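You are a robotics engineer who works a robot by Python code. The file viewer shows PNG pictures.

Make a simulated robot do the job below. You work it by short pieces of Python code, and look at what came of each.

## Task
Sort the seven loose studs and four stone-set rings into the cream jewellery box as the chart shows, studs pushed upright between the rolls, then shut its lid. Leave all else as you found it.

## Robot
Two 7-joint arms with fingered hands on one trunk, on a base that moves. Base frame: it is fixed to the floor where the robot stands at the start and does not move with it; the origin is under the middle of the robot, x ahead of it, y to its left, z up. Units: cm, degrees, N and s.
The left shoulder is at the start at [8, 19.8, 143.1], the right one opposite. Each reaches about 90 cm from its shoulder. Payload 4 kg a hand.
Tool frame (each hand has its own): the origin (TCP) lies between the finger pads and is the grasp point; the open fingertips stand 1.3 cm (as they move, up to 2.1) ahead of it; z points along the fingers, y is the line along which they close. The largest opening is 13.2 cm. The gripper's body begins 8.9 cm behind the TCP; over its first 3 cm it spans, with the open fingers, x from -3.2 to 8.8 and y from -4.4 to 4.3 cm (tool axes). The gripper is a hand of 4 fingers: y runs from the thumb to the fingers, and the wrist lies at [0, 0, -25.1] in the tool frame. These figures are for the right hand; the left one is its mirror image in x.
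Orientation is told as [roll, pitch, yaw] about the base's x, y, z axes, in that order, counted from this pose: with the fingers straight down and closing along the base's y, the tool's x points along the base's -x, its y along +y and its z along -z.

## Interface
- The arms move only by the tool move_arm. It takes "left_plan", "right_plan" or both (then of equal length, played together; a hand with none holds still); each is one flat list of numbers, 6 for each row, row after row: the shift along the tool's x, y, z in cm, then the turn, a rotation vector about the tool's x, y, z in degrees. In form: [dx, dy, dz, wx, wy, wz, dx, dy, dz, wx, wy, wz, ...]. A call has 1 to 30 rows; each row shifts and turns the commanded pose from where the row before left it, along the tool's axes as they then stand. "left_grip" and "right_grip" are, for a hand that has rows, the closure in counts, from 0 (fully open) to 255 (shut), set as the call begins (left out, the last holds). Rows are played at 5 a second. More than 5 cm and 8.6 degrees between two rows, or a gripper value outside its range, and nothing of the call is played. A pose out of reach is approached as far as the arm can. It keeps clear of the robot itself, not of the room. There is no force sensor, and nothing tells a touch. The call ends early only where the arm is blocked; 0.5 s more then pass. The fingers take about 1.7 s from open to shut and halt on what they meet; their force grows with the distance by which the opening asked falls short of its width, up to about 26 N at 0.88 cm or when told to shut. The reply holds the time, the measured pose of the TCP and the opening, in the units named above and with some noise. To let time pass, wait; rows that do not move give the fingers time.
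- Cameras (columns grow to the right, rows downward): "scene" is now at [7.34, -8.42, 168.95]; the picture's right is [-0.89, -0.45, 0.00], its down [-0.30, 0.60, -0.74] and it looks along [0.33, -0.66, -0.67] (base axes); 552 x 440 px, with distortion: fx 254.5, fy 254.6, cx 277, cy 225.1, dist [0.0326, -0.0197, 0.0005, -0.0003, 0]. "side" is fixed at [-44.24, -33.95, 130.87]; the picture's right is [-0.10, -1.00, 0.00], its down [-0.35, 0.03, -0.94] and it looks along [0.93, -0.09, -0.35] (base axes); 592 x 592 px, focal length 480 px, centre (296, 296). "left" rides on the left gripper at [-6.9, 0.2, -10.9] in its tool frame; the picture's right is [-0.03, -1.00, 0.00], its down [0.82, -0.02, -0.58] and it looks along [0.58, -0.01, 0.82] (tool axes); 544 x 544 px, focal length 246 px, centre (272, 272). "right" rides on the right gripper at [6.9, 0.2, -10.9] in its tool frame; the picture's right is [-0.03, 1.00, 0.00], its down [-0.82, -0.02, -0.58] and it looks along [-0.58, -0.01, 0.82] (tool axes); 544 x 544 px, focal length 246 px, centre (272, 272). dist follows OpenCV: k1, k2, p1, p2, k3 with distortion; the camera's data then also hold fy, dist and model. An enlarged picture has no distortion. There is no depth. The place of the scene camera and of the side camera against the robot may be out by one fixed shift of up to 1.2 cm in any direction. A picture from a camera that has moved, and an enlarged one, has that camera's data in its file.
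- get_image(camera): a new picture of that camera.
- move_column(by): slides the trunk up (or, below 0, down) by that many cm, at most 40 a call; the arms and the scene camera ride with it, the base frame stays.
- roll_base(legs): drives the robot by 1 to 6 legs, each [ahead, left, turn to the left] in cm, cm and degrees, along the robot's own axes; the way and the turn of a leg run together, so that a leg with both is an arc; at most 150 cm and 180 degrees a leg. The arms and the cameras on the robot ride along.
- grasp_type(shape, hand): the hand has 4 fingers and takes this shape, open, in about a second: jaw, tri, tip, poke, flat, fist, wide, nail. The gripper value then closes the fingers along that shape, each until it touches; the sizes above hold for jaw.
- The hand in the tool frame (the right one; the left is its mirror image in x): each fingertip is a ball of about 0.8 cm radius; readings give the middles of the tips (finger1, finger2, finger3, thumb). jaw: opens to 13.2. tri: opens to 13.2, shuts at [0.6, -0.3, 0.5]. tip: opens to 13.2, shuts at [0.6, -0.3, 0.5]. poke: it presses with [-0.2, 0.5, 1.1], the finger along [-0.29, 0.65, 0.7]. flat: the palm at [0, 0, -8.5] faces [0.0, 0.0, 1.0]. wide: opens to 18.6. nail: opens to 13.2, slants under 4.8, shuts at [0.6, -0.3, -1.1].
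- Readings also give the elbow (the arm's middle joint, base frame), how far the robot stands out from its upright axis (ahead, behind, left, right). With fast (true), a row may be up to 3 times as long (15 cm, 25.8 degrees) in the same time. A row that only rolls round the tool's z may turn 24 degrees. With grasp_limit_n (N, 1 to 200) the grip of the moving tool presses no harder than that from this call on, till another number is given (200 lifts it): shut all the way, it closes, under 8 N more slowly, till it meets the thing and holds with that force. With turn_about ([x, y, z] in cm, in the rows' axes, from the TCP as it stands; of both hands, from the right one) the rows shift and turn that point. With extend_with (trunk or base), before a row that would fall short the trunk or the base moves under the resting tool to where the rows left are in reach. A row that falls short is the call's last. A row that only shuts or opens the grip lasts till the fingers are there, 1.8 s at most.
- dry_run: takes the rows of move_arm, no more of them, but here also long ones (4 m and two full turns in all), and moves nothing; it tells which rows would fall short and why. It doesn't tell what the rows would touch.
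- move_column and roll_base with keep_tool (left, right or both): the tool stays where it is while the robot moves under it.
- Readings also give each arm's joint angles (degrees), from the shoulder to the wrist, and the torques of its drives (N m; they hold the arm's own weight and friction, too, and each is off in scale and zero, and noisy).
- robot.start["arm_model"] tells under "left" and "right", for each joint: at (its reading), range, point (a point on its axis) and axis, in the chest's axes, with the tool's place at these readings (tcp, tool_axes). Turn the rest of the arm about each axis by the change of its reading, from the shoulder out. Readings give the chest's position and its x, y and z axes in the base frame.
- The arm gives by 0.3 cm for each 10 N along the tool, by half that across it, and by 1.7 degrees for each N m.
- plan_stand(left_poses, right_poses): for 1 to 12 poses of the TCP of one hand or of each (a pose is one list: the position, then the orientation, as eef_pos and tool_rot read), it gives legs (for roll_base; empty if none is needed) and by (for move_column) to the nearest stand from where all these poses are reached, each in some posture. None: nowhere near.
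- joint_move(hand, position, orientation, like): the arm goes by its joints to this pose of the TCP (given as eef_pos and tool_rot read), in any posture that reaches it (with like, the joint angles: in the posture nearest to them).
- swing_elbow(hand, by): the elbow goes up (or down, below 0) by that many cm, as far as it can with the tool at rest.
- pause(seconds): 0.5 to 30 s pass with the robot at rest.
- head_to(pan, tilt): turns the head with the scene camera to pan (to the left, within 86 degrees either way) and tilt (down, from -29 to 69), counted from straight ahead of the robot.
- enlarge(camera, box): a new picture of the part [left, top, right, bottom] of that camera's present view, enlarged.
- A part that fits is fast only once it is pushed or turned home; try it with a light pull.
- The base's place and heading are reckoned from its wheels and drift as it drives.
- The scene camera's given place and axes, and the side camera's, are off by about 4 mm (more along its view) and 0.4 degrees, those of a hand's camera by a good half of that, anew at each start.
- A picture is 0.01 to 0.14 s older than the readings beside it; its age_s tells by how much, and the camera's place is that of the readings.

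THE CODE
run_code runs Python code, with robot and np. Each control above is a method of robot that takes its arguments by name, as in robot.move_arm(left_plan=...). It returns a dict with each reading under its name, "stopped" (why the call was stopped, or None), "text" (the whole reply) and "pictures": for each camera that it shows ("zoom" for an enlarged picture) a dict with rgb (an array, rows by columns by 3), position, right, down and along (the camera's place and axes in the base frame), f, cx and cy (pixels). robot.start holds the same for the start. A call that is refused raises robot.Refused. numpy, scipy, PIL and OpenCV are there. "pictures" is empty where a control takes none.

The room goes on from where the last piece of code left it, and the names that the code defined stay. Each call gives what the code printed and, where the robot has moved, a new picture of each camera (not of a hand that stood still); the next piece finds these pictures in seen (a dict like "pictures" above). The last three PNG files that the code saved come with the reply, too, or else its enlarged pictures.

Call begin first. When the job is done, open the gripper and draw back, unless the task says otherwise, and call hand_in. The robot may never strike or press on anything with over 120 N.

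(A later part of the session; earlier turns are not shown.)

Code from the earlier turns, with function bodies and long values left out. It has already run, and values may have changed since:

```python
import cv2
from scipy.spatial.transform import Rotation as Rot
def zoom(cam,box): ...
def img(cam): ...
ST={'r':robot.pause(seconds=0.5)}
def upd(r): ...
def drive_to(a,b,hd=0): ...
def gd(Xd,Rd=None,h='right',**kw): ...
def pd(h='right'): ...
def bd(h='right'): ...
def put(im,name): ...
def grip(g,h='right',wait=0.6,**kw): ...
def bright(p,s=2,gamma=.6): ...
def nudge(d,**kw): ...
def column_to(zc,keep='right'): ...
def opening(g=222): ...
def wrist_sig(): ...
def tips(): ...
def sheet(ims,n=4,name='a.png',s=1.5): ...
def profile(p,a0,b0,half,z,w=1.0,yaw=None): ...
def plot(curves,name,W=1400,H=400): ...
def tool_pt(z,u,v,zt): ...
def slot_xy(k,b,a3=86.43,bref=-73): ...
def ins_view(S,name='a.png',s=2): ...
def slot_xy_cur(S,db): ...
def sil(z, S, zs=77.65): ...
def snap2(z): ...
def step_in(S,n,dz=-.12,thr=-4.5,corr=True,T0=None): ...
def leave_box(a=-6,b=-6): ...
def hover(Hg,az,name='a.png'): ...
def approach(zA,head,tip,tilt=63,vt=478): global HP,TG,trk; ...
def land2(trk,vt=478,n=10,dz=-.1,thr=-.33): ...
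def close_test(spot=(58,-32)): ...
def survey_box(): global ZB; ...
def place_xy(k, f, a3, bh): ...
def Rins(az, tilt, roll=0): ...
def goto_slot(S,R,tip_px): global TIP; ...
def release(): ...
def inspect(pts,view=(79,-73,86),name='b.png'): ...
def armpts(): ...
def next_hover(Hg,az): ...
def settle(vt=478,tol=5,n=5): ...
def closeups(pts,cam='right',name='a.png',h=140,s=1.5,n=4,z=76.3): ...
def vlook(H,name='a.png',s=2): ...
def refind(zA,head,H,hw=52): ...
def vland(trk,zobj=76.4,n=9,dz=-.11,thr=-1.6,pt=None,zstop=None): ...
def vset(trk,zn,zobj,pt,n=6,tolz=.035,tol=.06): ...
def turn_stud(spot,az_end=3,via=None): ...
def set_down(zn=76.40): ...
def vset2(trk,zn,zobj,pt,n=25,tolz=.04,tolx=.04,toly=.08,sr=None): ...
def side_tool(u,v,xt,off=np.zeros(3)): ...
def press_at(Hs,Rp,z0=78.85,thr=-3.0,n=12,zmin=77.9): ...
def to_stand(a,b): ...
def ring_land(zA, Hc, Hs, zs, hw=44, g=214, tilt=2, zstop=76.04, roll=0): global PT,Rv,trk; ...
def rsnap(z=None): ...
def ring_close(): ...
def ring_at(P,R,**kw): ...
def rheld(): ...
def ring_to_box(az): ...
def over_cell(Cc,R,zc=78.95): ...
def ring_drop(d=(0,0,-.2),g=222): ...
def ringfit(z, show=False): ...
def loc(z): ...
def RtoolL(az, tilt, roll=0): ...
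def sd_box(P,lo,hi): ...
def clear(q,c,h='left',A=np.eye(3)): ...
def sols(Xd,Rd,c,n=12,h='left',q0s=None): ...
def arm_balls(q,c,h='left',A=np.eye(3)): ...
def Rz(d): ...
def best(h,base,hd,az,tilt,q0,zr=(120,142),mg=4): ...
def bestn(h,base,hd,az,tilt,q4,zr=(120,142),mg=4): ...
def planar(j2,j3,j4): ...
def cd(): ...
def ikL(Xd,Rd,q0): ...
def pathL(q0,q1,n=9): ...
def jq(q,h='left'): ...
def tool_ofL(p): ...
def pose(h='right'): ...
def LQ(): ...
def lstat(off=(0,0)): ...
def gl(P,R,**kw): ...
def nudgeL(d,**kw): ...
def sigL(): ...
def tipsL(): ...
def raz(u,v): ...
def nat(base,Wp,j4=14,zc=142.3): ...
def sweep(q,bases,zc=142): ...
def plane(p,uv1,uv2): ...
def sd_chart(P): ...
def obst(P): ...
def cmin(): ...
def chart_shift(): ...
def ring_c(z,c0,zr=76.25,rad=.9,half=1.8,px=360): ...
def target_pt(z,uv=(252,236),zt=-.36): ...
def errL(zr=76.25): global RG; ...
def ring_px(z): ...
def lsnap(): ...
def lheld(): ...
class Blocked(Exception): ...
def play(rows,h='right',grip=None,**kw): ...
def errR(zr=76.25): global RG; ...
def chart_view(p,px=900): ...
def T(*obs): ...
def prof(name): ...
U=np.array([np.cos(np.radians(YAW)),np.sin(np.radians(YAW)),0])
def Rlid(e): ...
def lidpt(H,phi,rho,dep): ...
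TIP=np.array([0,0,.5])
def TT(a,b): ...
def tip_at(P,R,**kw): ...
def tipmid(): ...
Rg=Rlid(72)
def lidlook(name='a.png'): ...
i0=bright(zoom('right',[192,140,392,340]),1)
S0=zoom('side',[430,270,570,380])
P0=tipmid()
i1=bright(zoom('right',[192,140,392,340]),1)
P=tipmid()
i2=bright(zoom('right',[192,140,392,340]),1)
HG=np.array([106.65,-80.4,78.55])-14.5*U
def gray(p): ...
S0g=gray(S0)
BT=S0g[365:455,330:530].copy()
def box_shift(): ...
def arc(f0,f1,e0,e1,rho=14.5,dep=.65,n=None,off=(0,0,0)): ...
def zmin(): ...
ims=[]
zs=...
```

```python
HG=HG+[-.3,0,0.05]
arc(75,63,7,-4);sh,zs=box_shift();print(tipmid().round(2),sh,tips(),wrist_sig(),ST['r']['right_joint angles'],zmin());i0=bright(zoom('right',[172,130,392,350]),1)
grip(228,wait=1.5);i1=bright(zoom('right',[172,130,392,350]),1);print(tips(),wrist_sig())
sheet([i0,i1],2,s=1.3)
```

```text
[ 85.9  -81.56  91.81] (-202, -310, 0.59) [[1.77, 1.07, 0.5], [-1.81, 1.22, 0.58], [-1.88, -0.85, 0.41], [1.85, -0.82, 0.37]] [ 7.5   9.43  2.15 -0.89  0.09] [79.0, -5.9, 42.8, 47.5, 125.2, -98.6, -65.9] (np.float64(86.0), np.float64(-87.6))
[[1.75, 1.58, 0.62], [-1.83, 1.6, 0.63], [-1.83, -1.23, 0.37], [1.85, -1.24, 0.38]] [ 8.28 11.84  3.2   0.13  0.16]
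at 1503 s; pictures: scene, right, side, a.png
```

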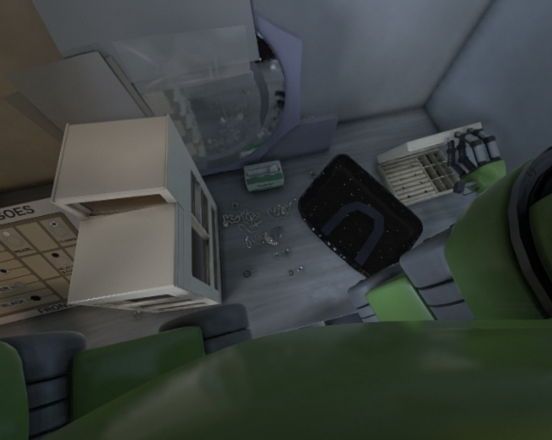

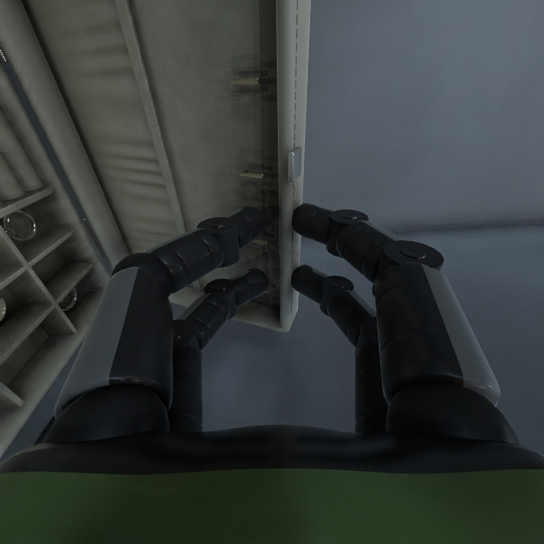

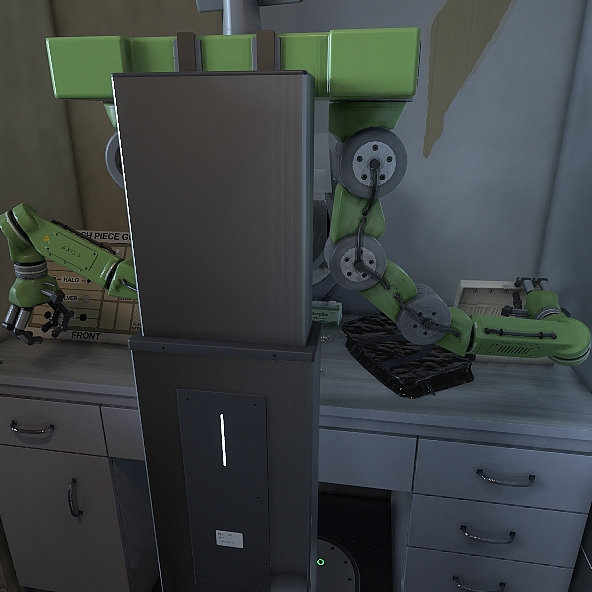

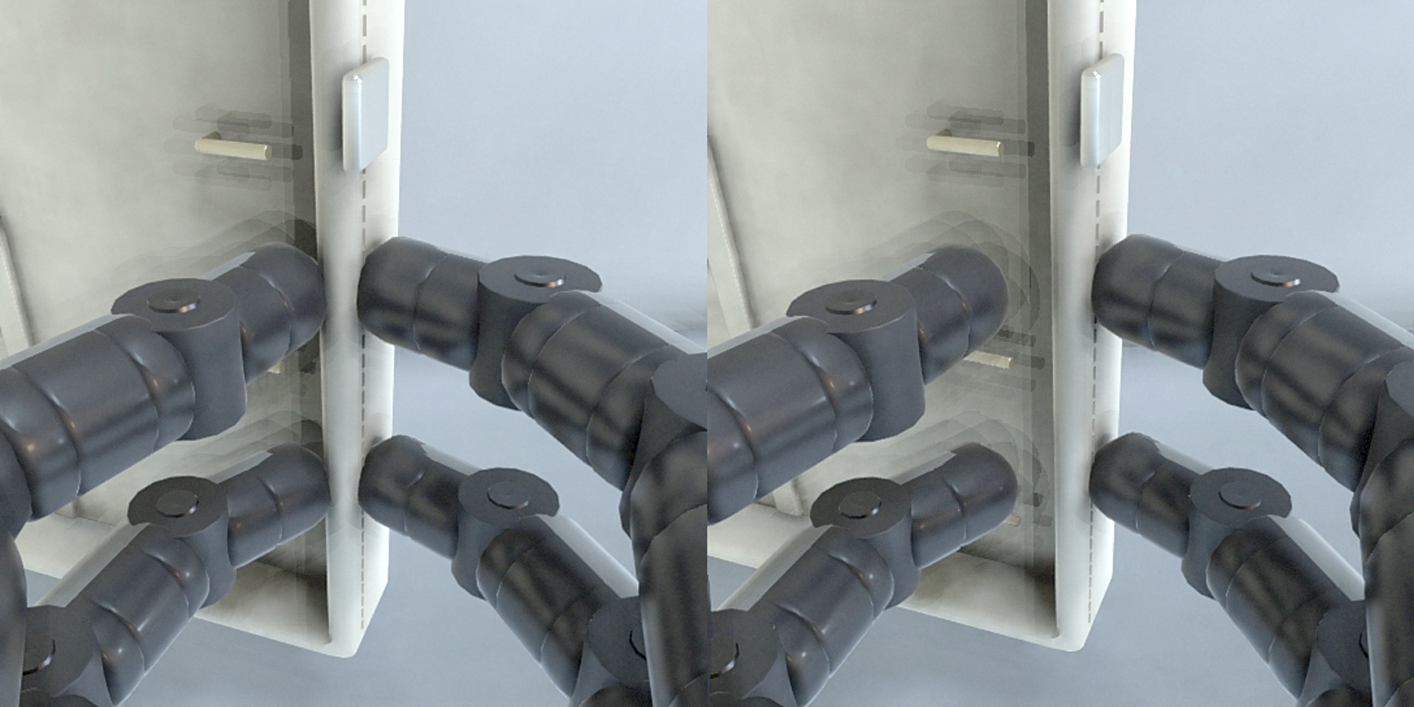

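```python
grip(200,wait=.6);nudge((0,0,.4));upd(robot.pause(seconds=1.0));i1=bright(zoom('right',[172,130,392,350]),1);print(tips(),wrist_sig(),tipmid().round(2))
upd(robot.pause(seconds=2.0));i2=bright(zoom('right',[172,130,392,350]),1)
sheet([i1,i2],2,s=1.3)
```

```text
[[1.79, 2.15, 0.52], [-1.85, 2.4, 0.53], [-1.75, -2.18, 0.58], [1.94, -2.24, 0.55]] [ 9.58 13.96  4.42  1.26  0.38] [ 85.95 -81.72  91.58]
at 1509 s; pictures: scene, right, side, a.png
```

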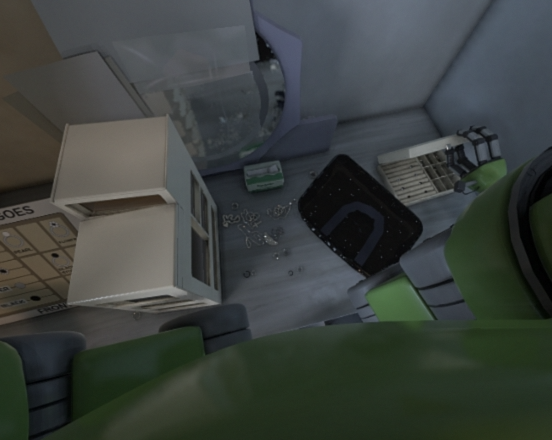

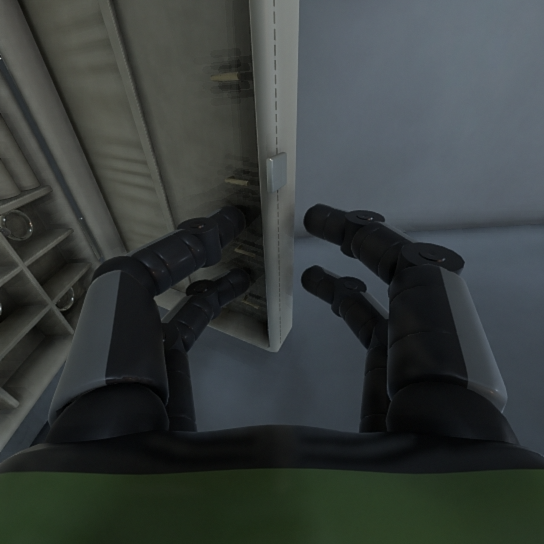

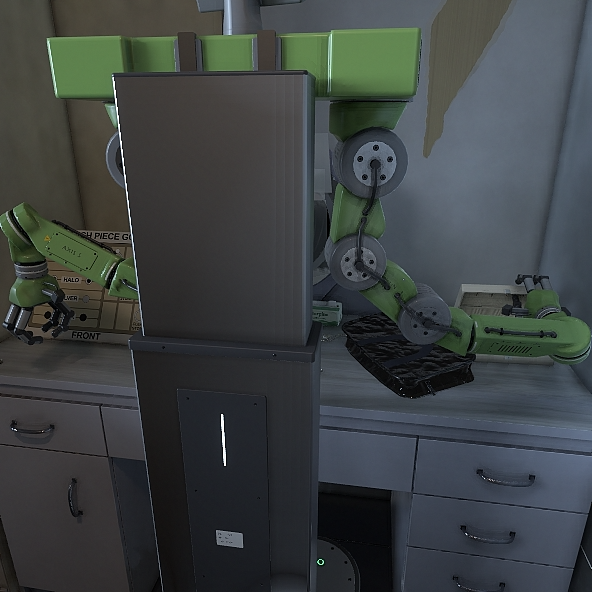

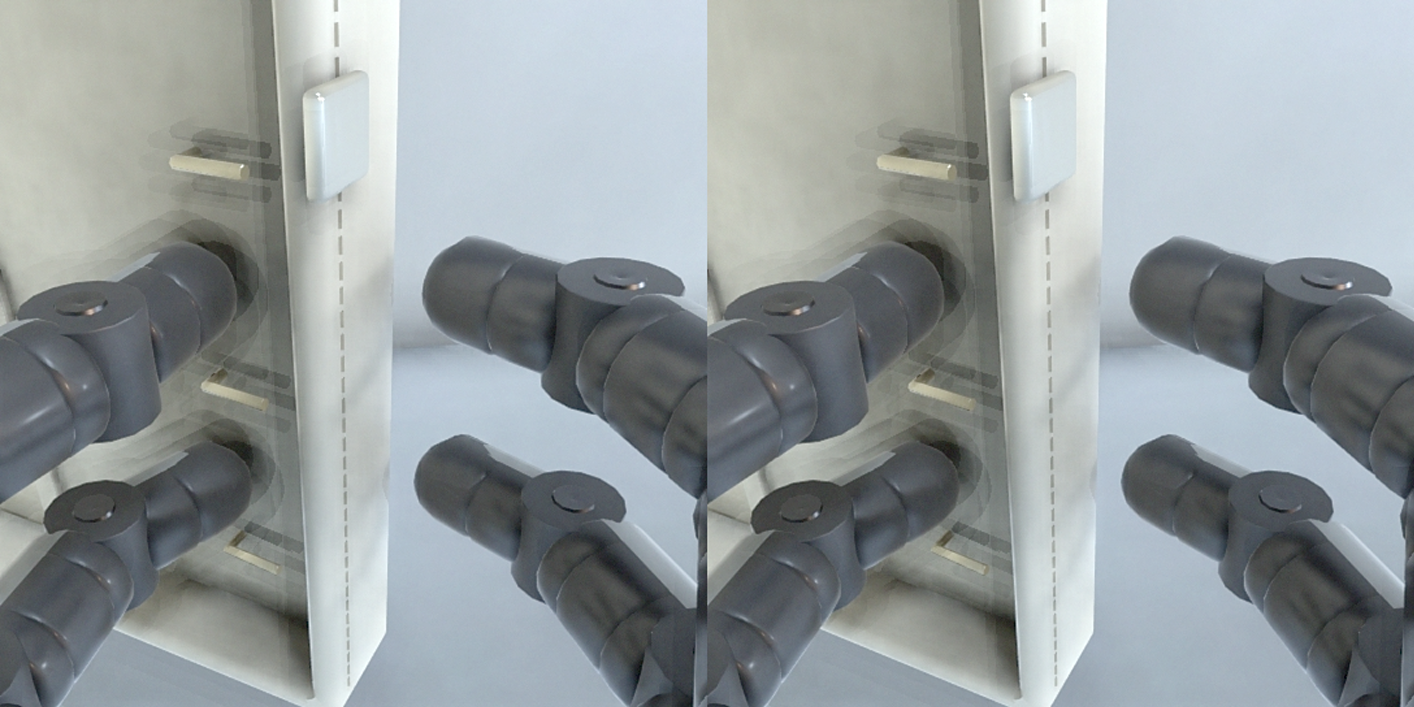

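```python
def lowtip():
    X,R=pd();t=np.array(tips())[2:].mean(0);return X+R@(t+[0,.16,0])
def polar(P):
    d=P-HG;x=-d@U;return round(float(np.hypot(x,d[2])),2),round(float(np.degrees(np.arctan2(d[2],x))),1)
print(HG,lowtip().round(2),polar(lowtip()))
grip(180,wait=.5);nudge((0,0,.5));grip(160,wait=.5);nudge((0,0,.5));print(tips(),polar(lowtip()))
LT=np.array(tips())[2:].mean(0)*[0,1,1]+[0,.16,0];print(LT)
def fork(pts,n=6):
    # pts: (rho, angle, e) of the lower fingertips about the hinge
    X,R=pd();r0,a0=polar(X+R@LT);e0=np.degrees(np.arcsin(-R[2,2]));rows=[]
    for r1,a1,e1 in pts:
        for i in range(1,n+1):
            t=i/n;Ri=Rlid(e0+(e1-e0)*t);Xi=lidpt(HG,a0+(a1-a0)*t,r0+(r1-r0)*t,0)-Ri@LT
            rows.append(np.r_[R.T@(Xi-X),np.degrees(Rot.from_matrix(R.T@Ri).as_rotvec())]);X,R=Xi,Ri
        r0,a0,e0=r1,a1,e1
    play(rows);print(polar(lowtip()),lowtip().round(2),wrist_sig(),ST['r']['right_joint angles'],zmin());return bright(zoom('right',[122,100,422,400]),1)
ims=[bright(zoom('right',[122,100,422,400]),1),fork([(12.3,55,10)]),fork([(12.4,42,22)])]
sheet(ims,3,s=1)
```

```text
[ 91.86987175 -81.15887137  78.6       ] [ 86.14 -81.6   89.53] (12.35, 62.3)
[[1.82, 3.23, 0.47], [-1.82, 3.22, 0.62], [-1.8, -3.3, 0.46], [1.93, -3.31, 0.49]] (12.27, 62.7)
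[ 0.    -3.145  0.475]
(12.42, 55.1) [ 84.76 -81.47  88.78] [ 9.25 14.79  4.55  1.21  0.51] [79.2, -11.4, 51.6, 54.5, 109.8, -99.3, -53.2] (np.float64(90.0), np.float64(-87.4))
(12.33, 42.4) [ 82.78 -81.64  86.92] [ 9.75 15.48  4.47  1.27  0.8 ] [79.1, -12.7, 55.5, 56.5, 99.3, -103.8, -45.9] (np.float64(91.2), np.float64(-87.4))
at 1515 s; pictures: scene, right, side, a.png
```

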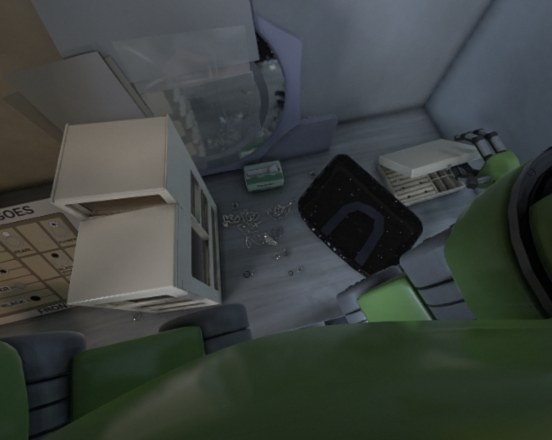

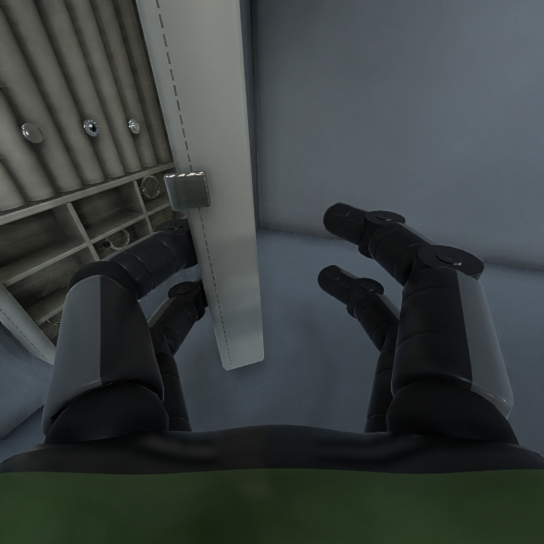

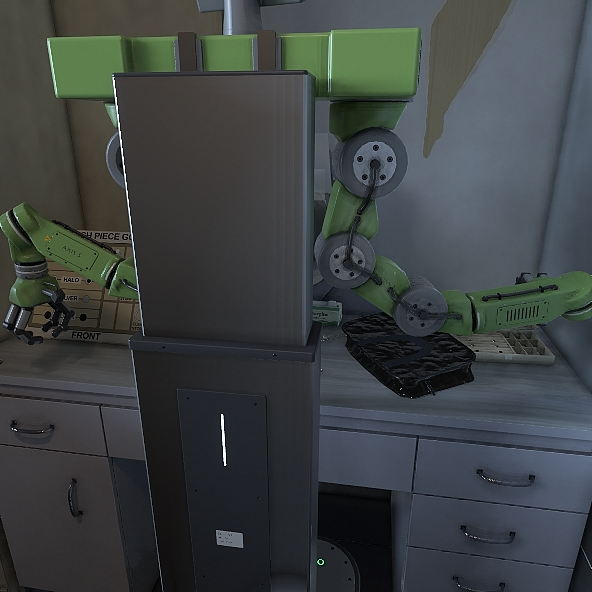

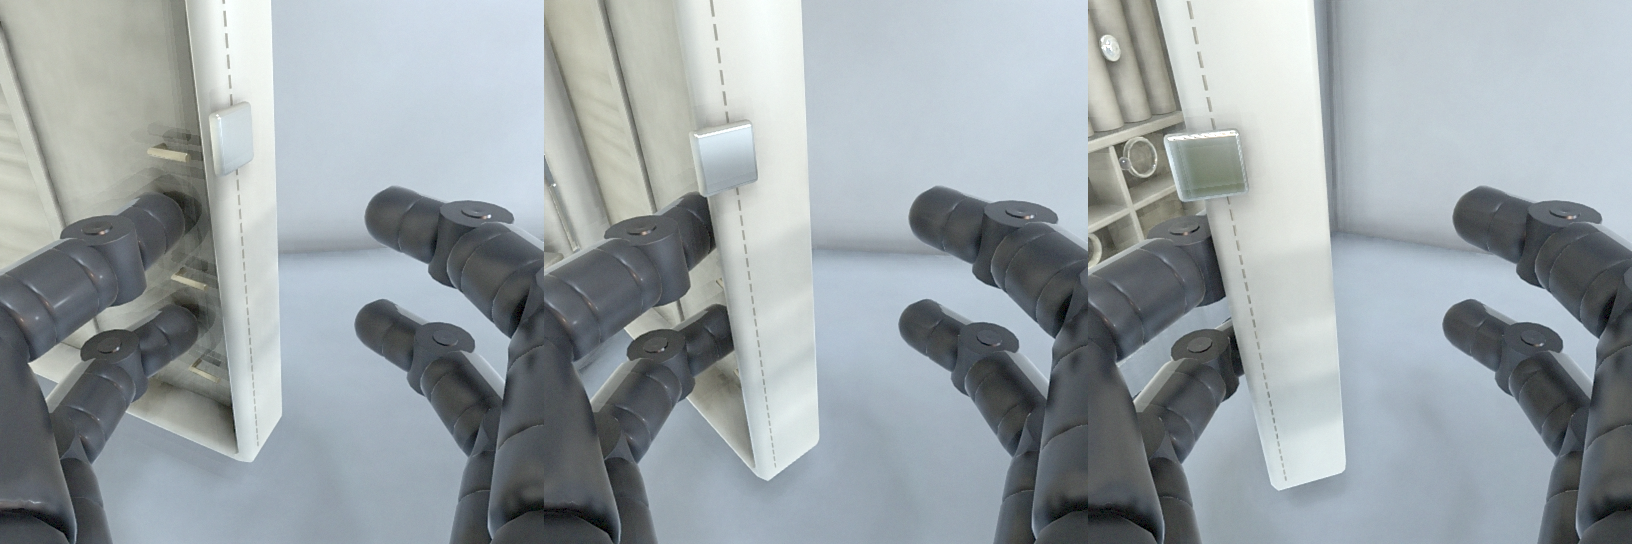

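```python
put(bright(zoom('right',[0,60,240,380]),1.6),'b.png')
ims=[fork([(12.7,30,26)]),fork([(13.1,19,27)]),fork([(13.4,9.5,27)])]
sheet(ims,3,s=1)
```

```text
(12.55, 30.7) [ 81.08 -81.53  85.01] [ 9.11 15.02  4.45  1.17  0.62] [80.4, -13.4, 55.5, 56.5, 96.9, -105.9, -45.3] (np.float64(91.1), np.float64(-87.3))
(13.11, 19.2) [ 79.51 -81.87  82.91] [ 8.67 15.15  4.74  1.13  0.71] [82.2, -12.8, 53.7, 55.5, 96.4, -106.6, -48.3] (np.float64(90.5), np.float64(-87.5))
(13.4, 9.8) [ 78.68 -81.71  80.88] [ 8.65 14.82  4.91  1.19  0.64] [83.2, -12.1, 51.2, 54.2, 96.2, -105.9, -51.7] (np.float64(89.5), np.float64(-87.4))
at 1520 s; pictures: scene, right, side, b.png, a.png
```

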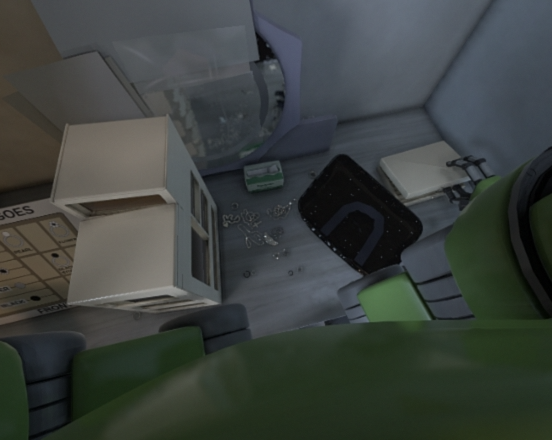

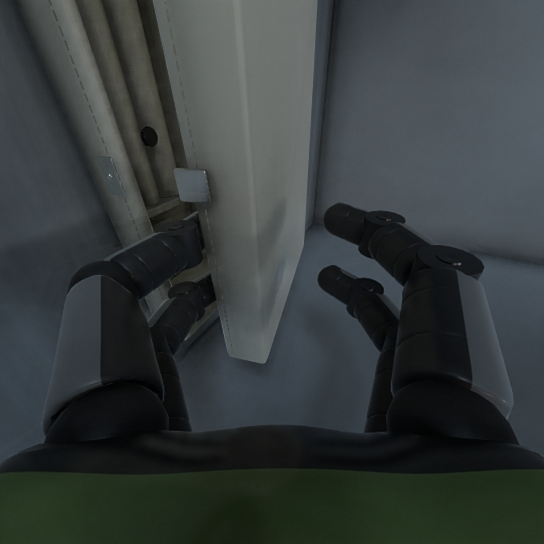

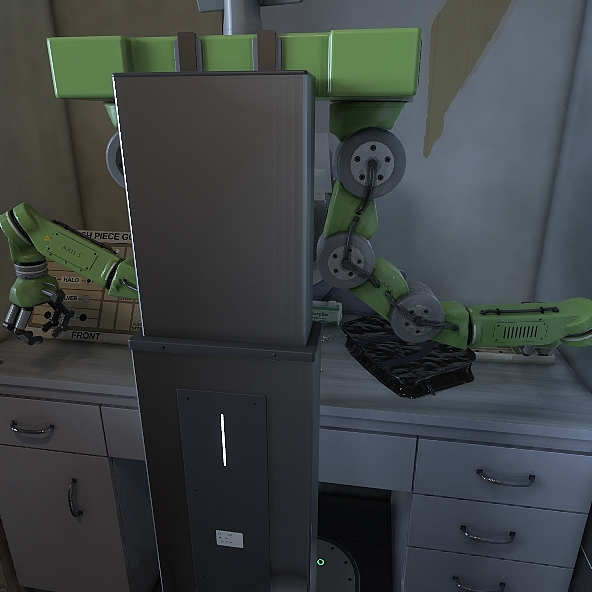

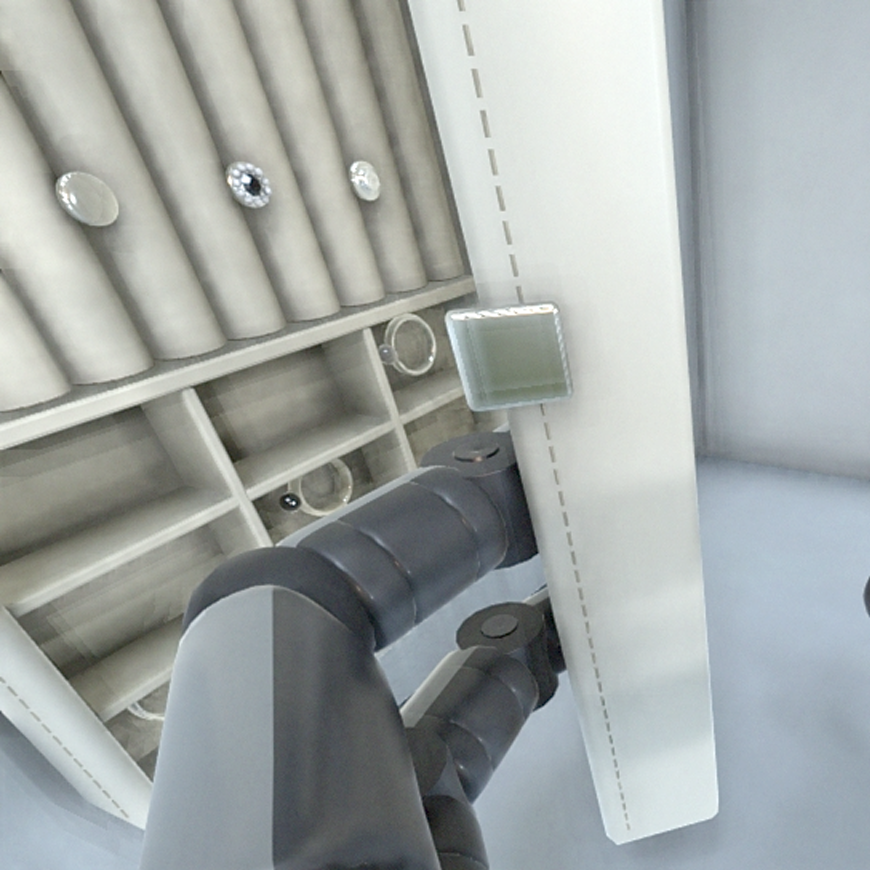

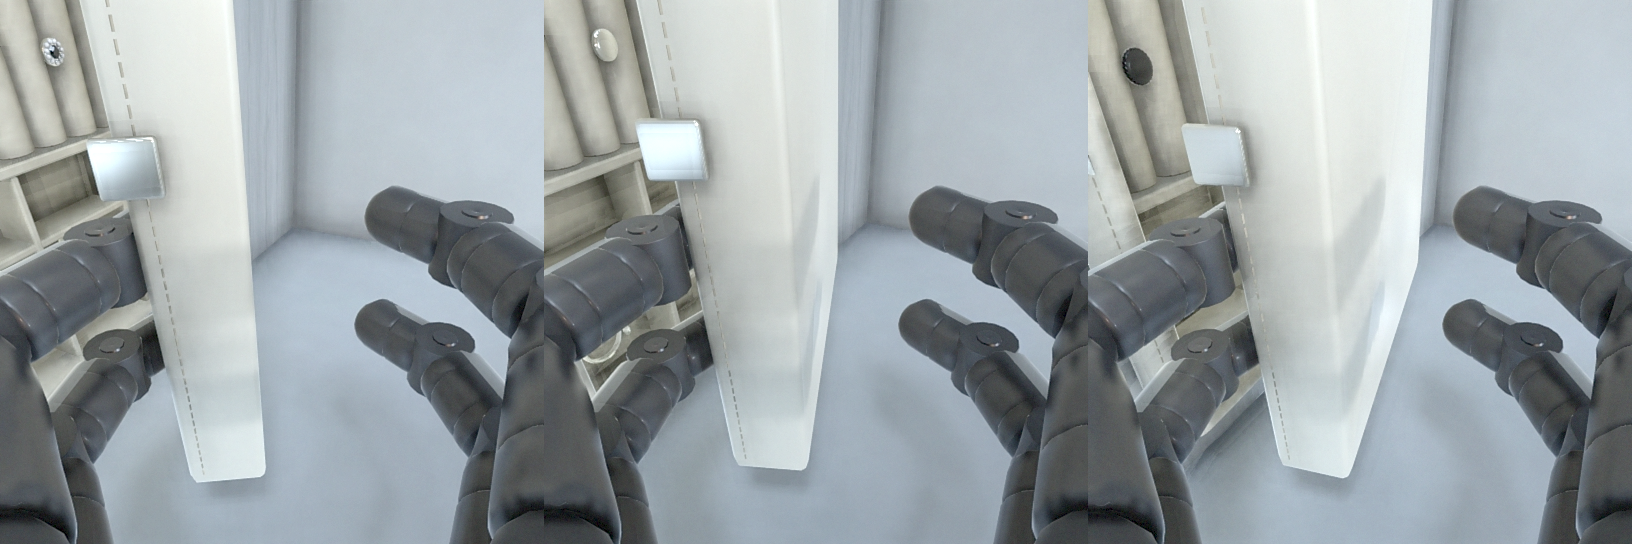

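```python
ims=[fork([(13.9,5.2,27)],n=4),fork([(14.8,4.2,27)],n=4),fork([(15.35,3.3,27)],n=4),fork([(15.75,2.2,27)],n=4),fork([(16.3,1.5,27)],n=4),fork([(18,2,27)],n=4)]
sheet(ims,3,s=.9)
```

```text
(13.9, 5.4) [ 78.06 -82.14  79.91] [ 9.73 14.55  4.16  1.11  0.66] [84.2, -10.8, 49.8, 52.7, 96.8, -106.8, -53.3] (np.float64(89.1), np.float64(-87.8))
(14.64, 4.6) [ 77.29 -81.69  79.77] [ 8.87 14.4   4.53  1.23  0.44] [85.3, -12.1, 50.3, 53.5, 97.1, -107.5, -53.3] (np.float64(89.0), np.float64(-87.3))
(15.31, 3.2) [ 76.6  -81.92  79.46] [ 8.91 14.17  4.24  1.16  0.47] [86.3, -11.1, 49.7, 52.3, 97.9, -108.6, -53.3] (np.float64(88.9), np.float64(-87.7))
(15.86, 1.7) [ 76.03 -81.76  79.07] [ 9.34 14.11  4.14  1.17  0.68] [86.9, -11.2, 49.6, 52.2, 98.2, -109.6, -54.0] (np.float64(88.8), np.float64(-87.7))
(16.08, 1.4) [ 75.82 -82.03  78.99] [ 8.6  14.17  4.17  1.11  0.49] [87.3, -11.0, 49.4, 52.2, 98.1, -109.4, -54.2] (np.float64(88.8), np.float64(-87.7))
(17.96, 2.4) [ 73.95 -82.15  79.34] [ 9.35 14.04  4.21  1.19  0.38] [89.9, -11.5, 50.2, 52.0, 99.9, -112.7, -53.4] (np.float64(88.9), np.float64(-87.7))
at 1527 s; pictures: scene, right, side, a.png
```

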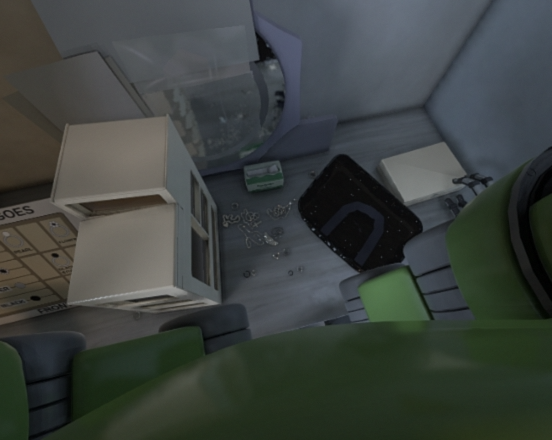

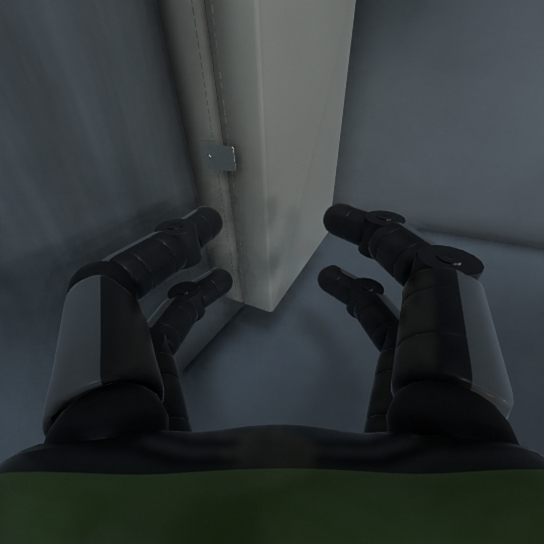

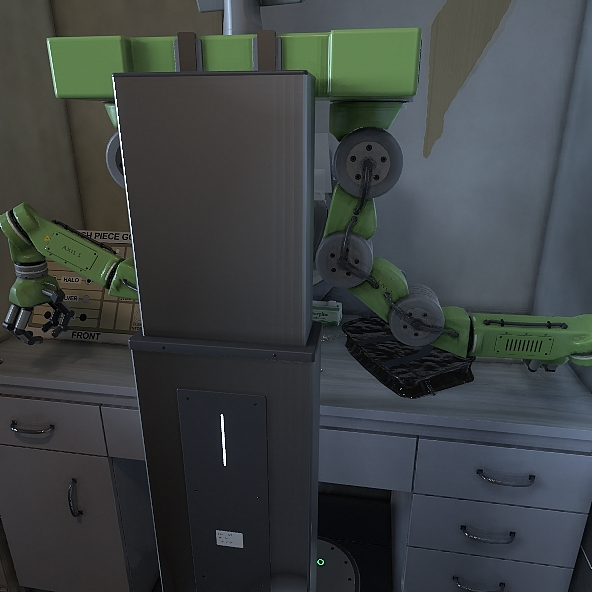

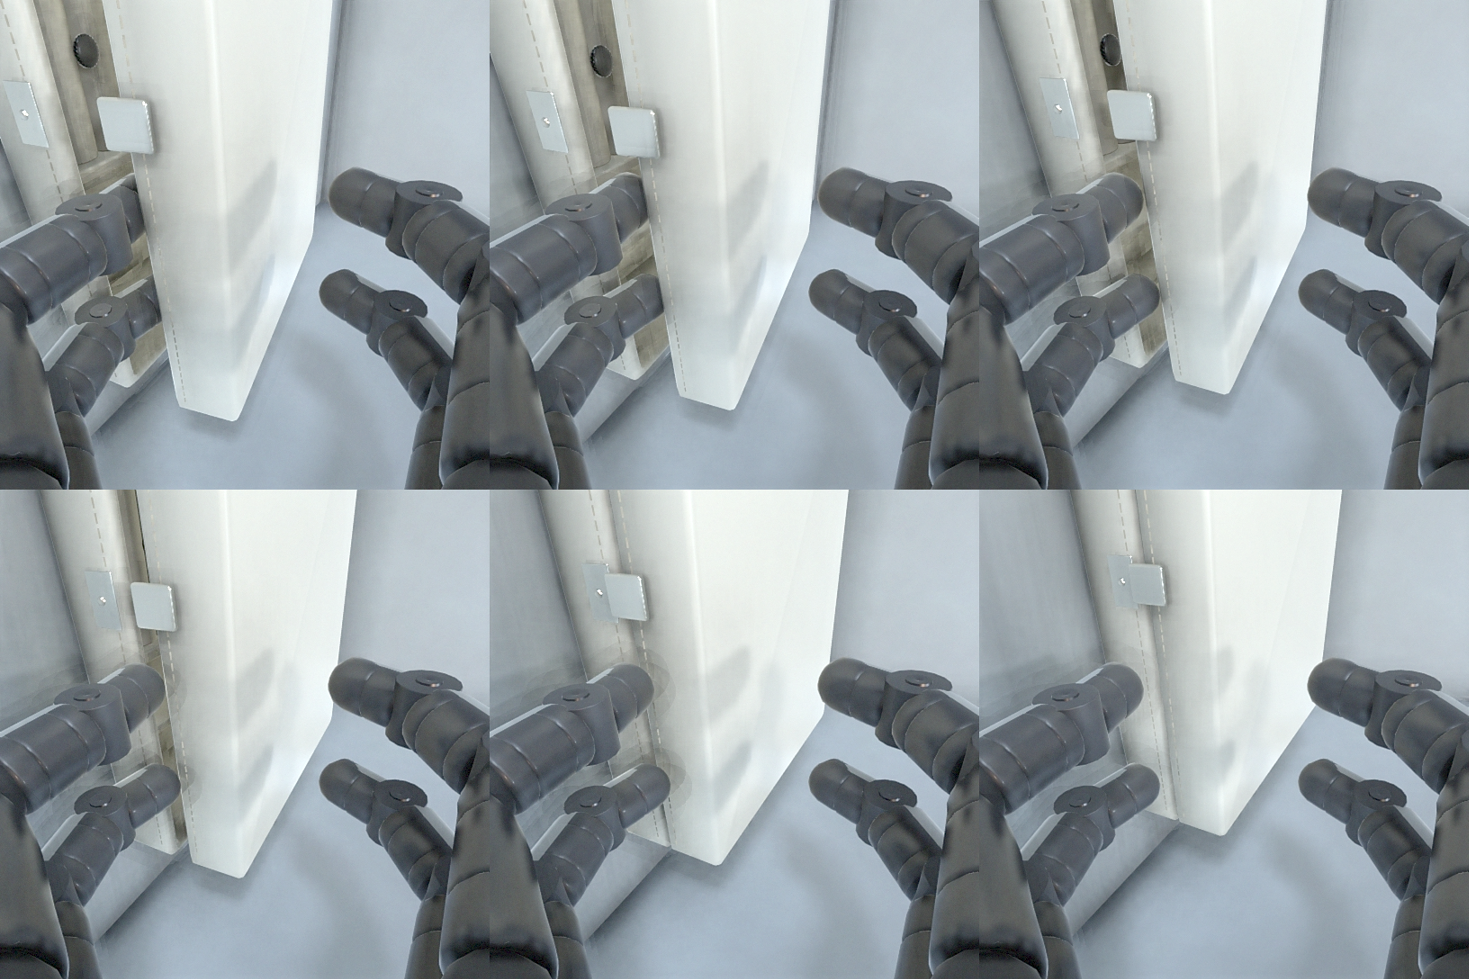

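```python
za=zoom('right',[170,110,270,210]);put(bright(za,1.2),'a.png')
X,R=pd();gd(X+[-1.5,1,8],R,step=2);gd((78,-77,93),Rlid(60),step=2.5);bd()
zs0=zoom('side',[460,315,560,385]);put(bright(zs0,1.6),'b.png')
```

```text
t 1529.8 None right desk [ 78.   -77.24  93.01] x [-0.052  0.999 -0.006] z [ 0.499  0.021 -0.867] w 4.91 [[1.82, 3.23, 0.47], [-1.82, 3.22, 0.62], [-1.78, -3.19, 0.47], [1.9, -3.31, 0.54]] q [69.6, -23.6, 80.3, 63.1, 81.1, -136.5, -8.5] chest 124.42
at 1530 s; pictures: scene, right, side, a.png, b.png
```

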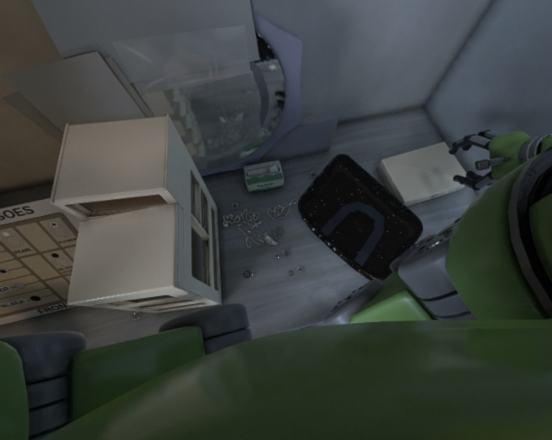

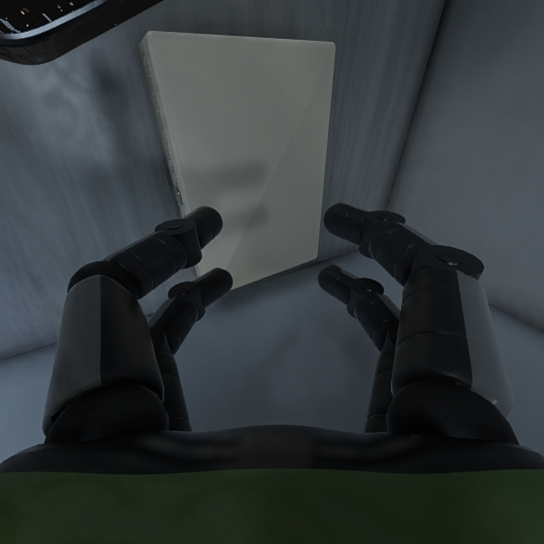

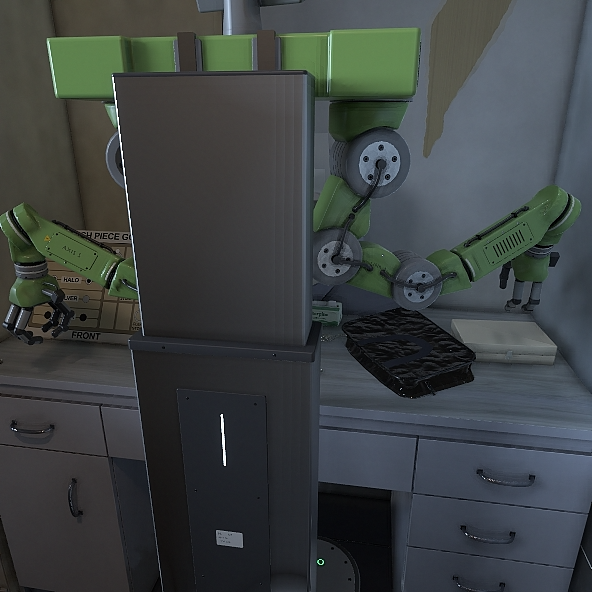

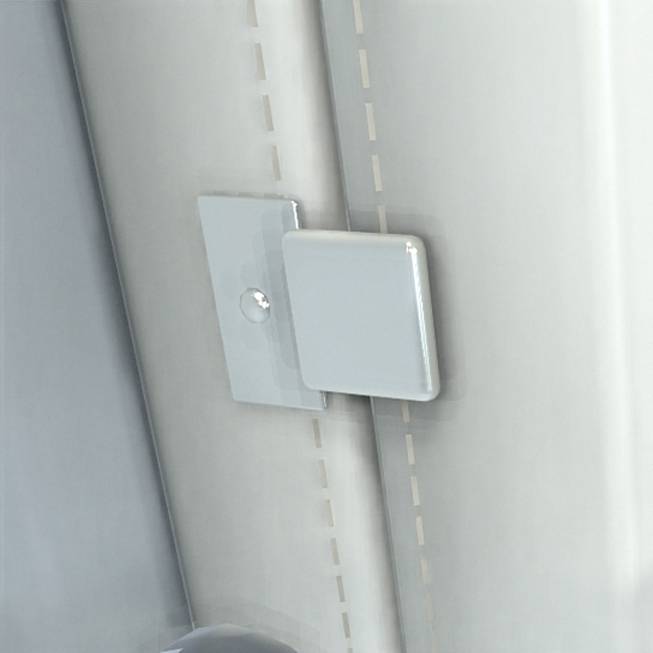

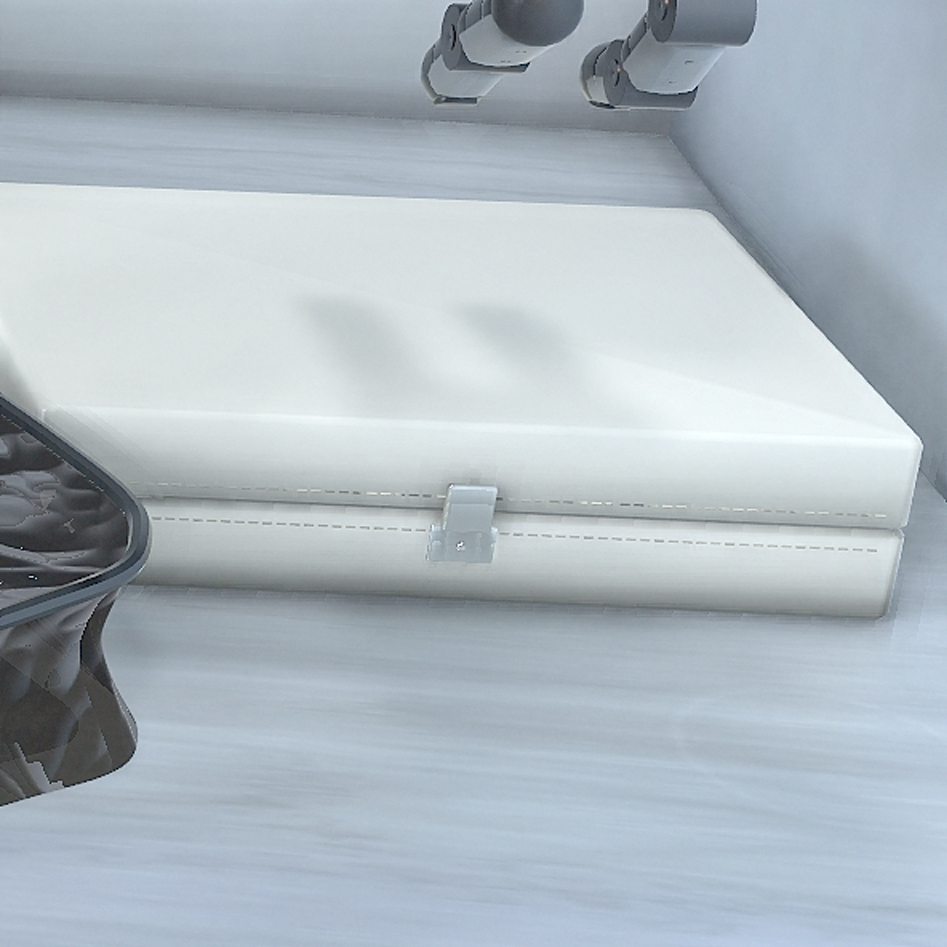

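```python
opening(250);Rq=Rlid(80);tip_at((80,-77,84.5),Rq,step=2);tip_at((80,-77,82.9),Rq,step=.6);bd()
CB=[495,340,525,370]
def seam():
    z=zoom('side',CB);return z
zq0=seam();Ts=[wrist_sig()];hit=0
for i in range(14):
    nudge((0,0,-.13));d=wrist_sig()-np.median(Ts[:4],axis=0);Ts.append(wrist_sig());print(tipmid().round(2),d.round(2),d[:3].sum().round(1))
    if d[:3].sum()<-8: break
zq1=seam();X,R=pd();gd(X+[0,0,2],R,step=.7);gd(X+[0,0,7],R,step=2);zq2=seam()
sheet([bright(zq0,1),bright(zq1,1),bright(zq2,1)],3,s=1)
```

```text
t 1534.7 None right desk [ 79.9  -76.97  83.58] x [-0.05   0.999 -0.001] z [ 0.172  0.008 -0.985] w 0.33 [[1.73, 0.92, 0.56], [-1.79, 0.96, 0.53], [-1.75, -0.89, 0.51], [1.96, -0.94, 0.47]] q [56.5, -13.6, 67.9, 56.2, 57.6, -132.8, -7.1] chest 124.28
[ 79.87 -77.01  82.99] [ 0.39 -0.33  0.18  0.03 -0.01] 0.2
[ 79.83 -76.87  82.88] [-0.08 -0.02  0.28  0.01  0.03] 0.2
[ 79.81 -76.95  82.61] [ 0.48 -0.16  0.16  0.05 -0.04] 0.5
[ 79.89 -76.85  82.51] [ 0.06 -0.23 -0.16  0.05  0.03] -0.3
[ 79.94 -76.99  82.34] [-0.12 -0.56 -0.21 -0.01  0.06] -0.9
[ 79.96 -77.01  82.21] [ 0.5  -0.27 -0.23 -0.08 -0.01] 0.0
[ 79.91 -76.83  82.29] [-0.12  0.11 -0.39 -0.01 -0.02] -0.4
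[ 79.89 -76.85  82.03] [-0.92 -2.16 -0.69 -0.01 -0.16] -3.8
[ 79.88 -76.82  82.05] [-1.21 -3.22 -1.68  0.34  0.05] -6.1
[ 79.86 -76.81  82.04] [-2.23 -4.98 -2.07  0.28  0.12] -9.3
at 1542 s; pictures: scene, right, side, a.png
```

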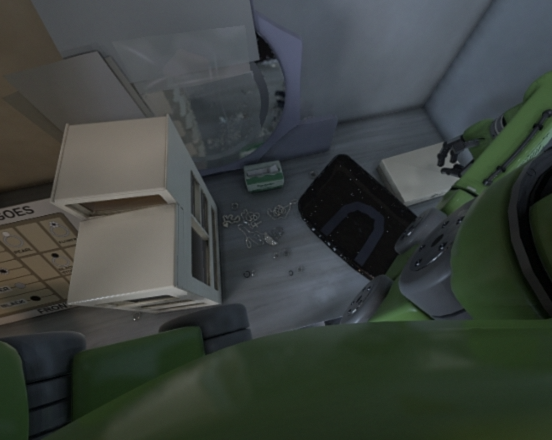

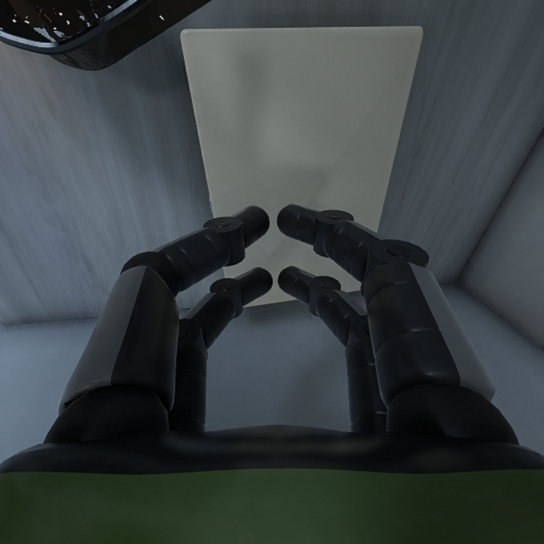

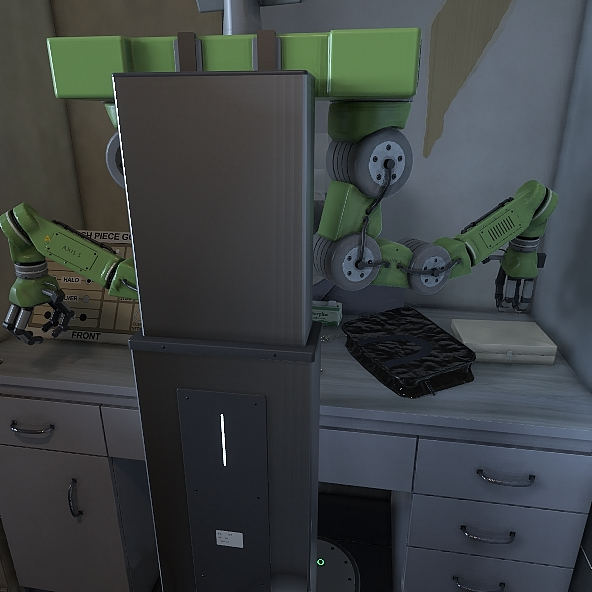

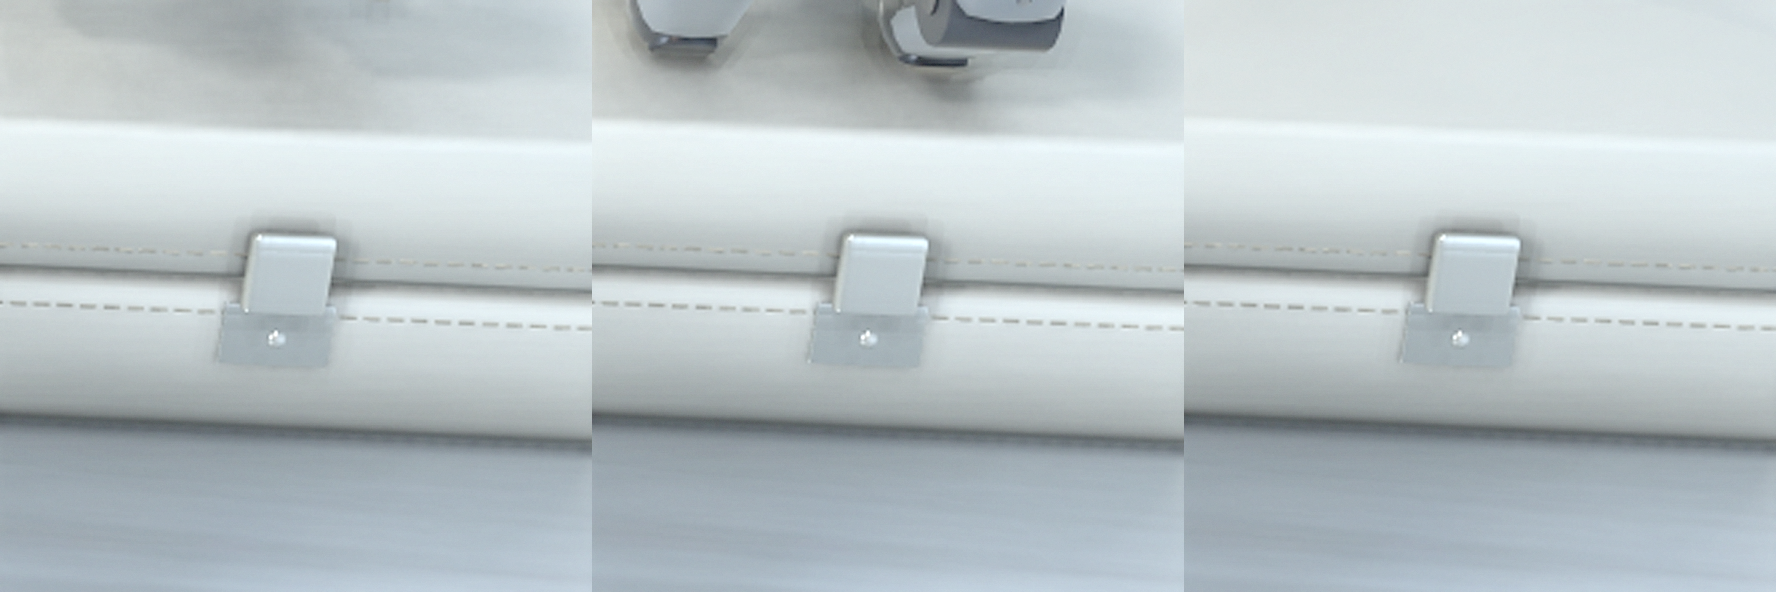

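```python
gd((82,-70,95),Rlid(88),step=2.5);column_to(135,keep=None);X,R=pd();gd((87,-60,X[2]-3),Rlid(88),step=2.5);bd()
drive_to(24,-15);drive_to(12,-15);opening(0)
upd(robot.grasp_type(shape='jaw',hand='left'));grip(0,h='left',grasp_limit_n=200);bd();print(pd('left')[0].round(1))
s0=robot.start['pictures']['side'];s1=img('side');sheet([bright(s0,1),bright(s1,1)],2,s=1.5)
print(robot.start['pictures'].keys())
```

```text
t 1547.4 None right desk [ 86.96 -60.13 102.6 ] x [-0.046  0.999 -0.002] z [ 0.036  0.    -0.999] w 0.34 [[1.73, 0.92, 0.56], [-1.79, 0.96, 0.53], [-1.75, -0.89, 0.51], [1.76, -1.04, 0.46]] q [27.8, -26.9, 95.0, 49.0, 67.1, -154.9, 36.7] chest 134.84
base [ 23.99 -15.23] -0.2 None
base [ 11.42 -14.8 ] -0.2 None
t 1556.4 None right desk [ 54.1  -52.48 102.44] x [-0.029  1.    -0.003] z [ 0.035 -0.002 -0.999] w 13.17 [[1.75, 7.43, 0.63], [-1.81, 7.36, 0.56], [-1.83, -7.48, 0.5], [1.81, -7.35, 0.53]] q [27.8, -26.7, 94.9, 48.9, 67.0, -154.8, 36.6] chest 134.79
[20.9 34.4 96.5]
dict_keys(['scene', 'right', 'left', 'side'])
at 1556 s; pictures: scene, right, left, side, a.png
```

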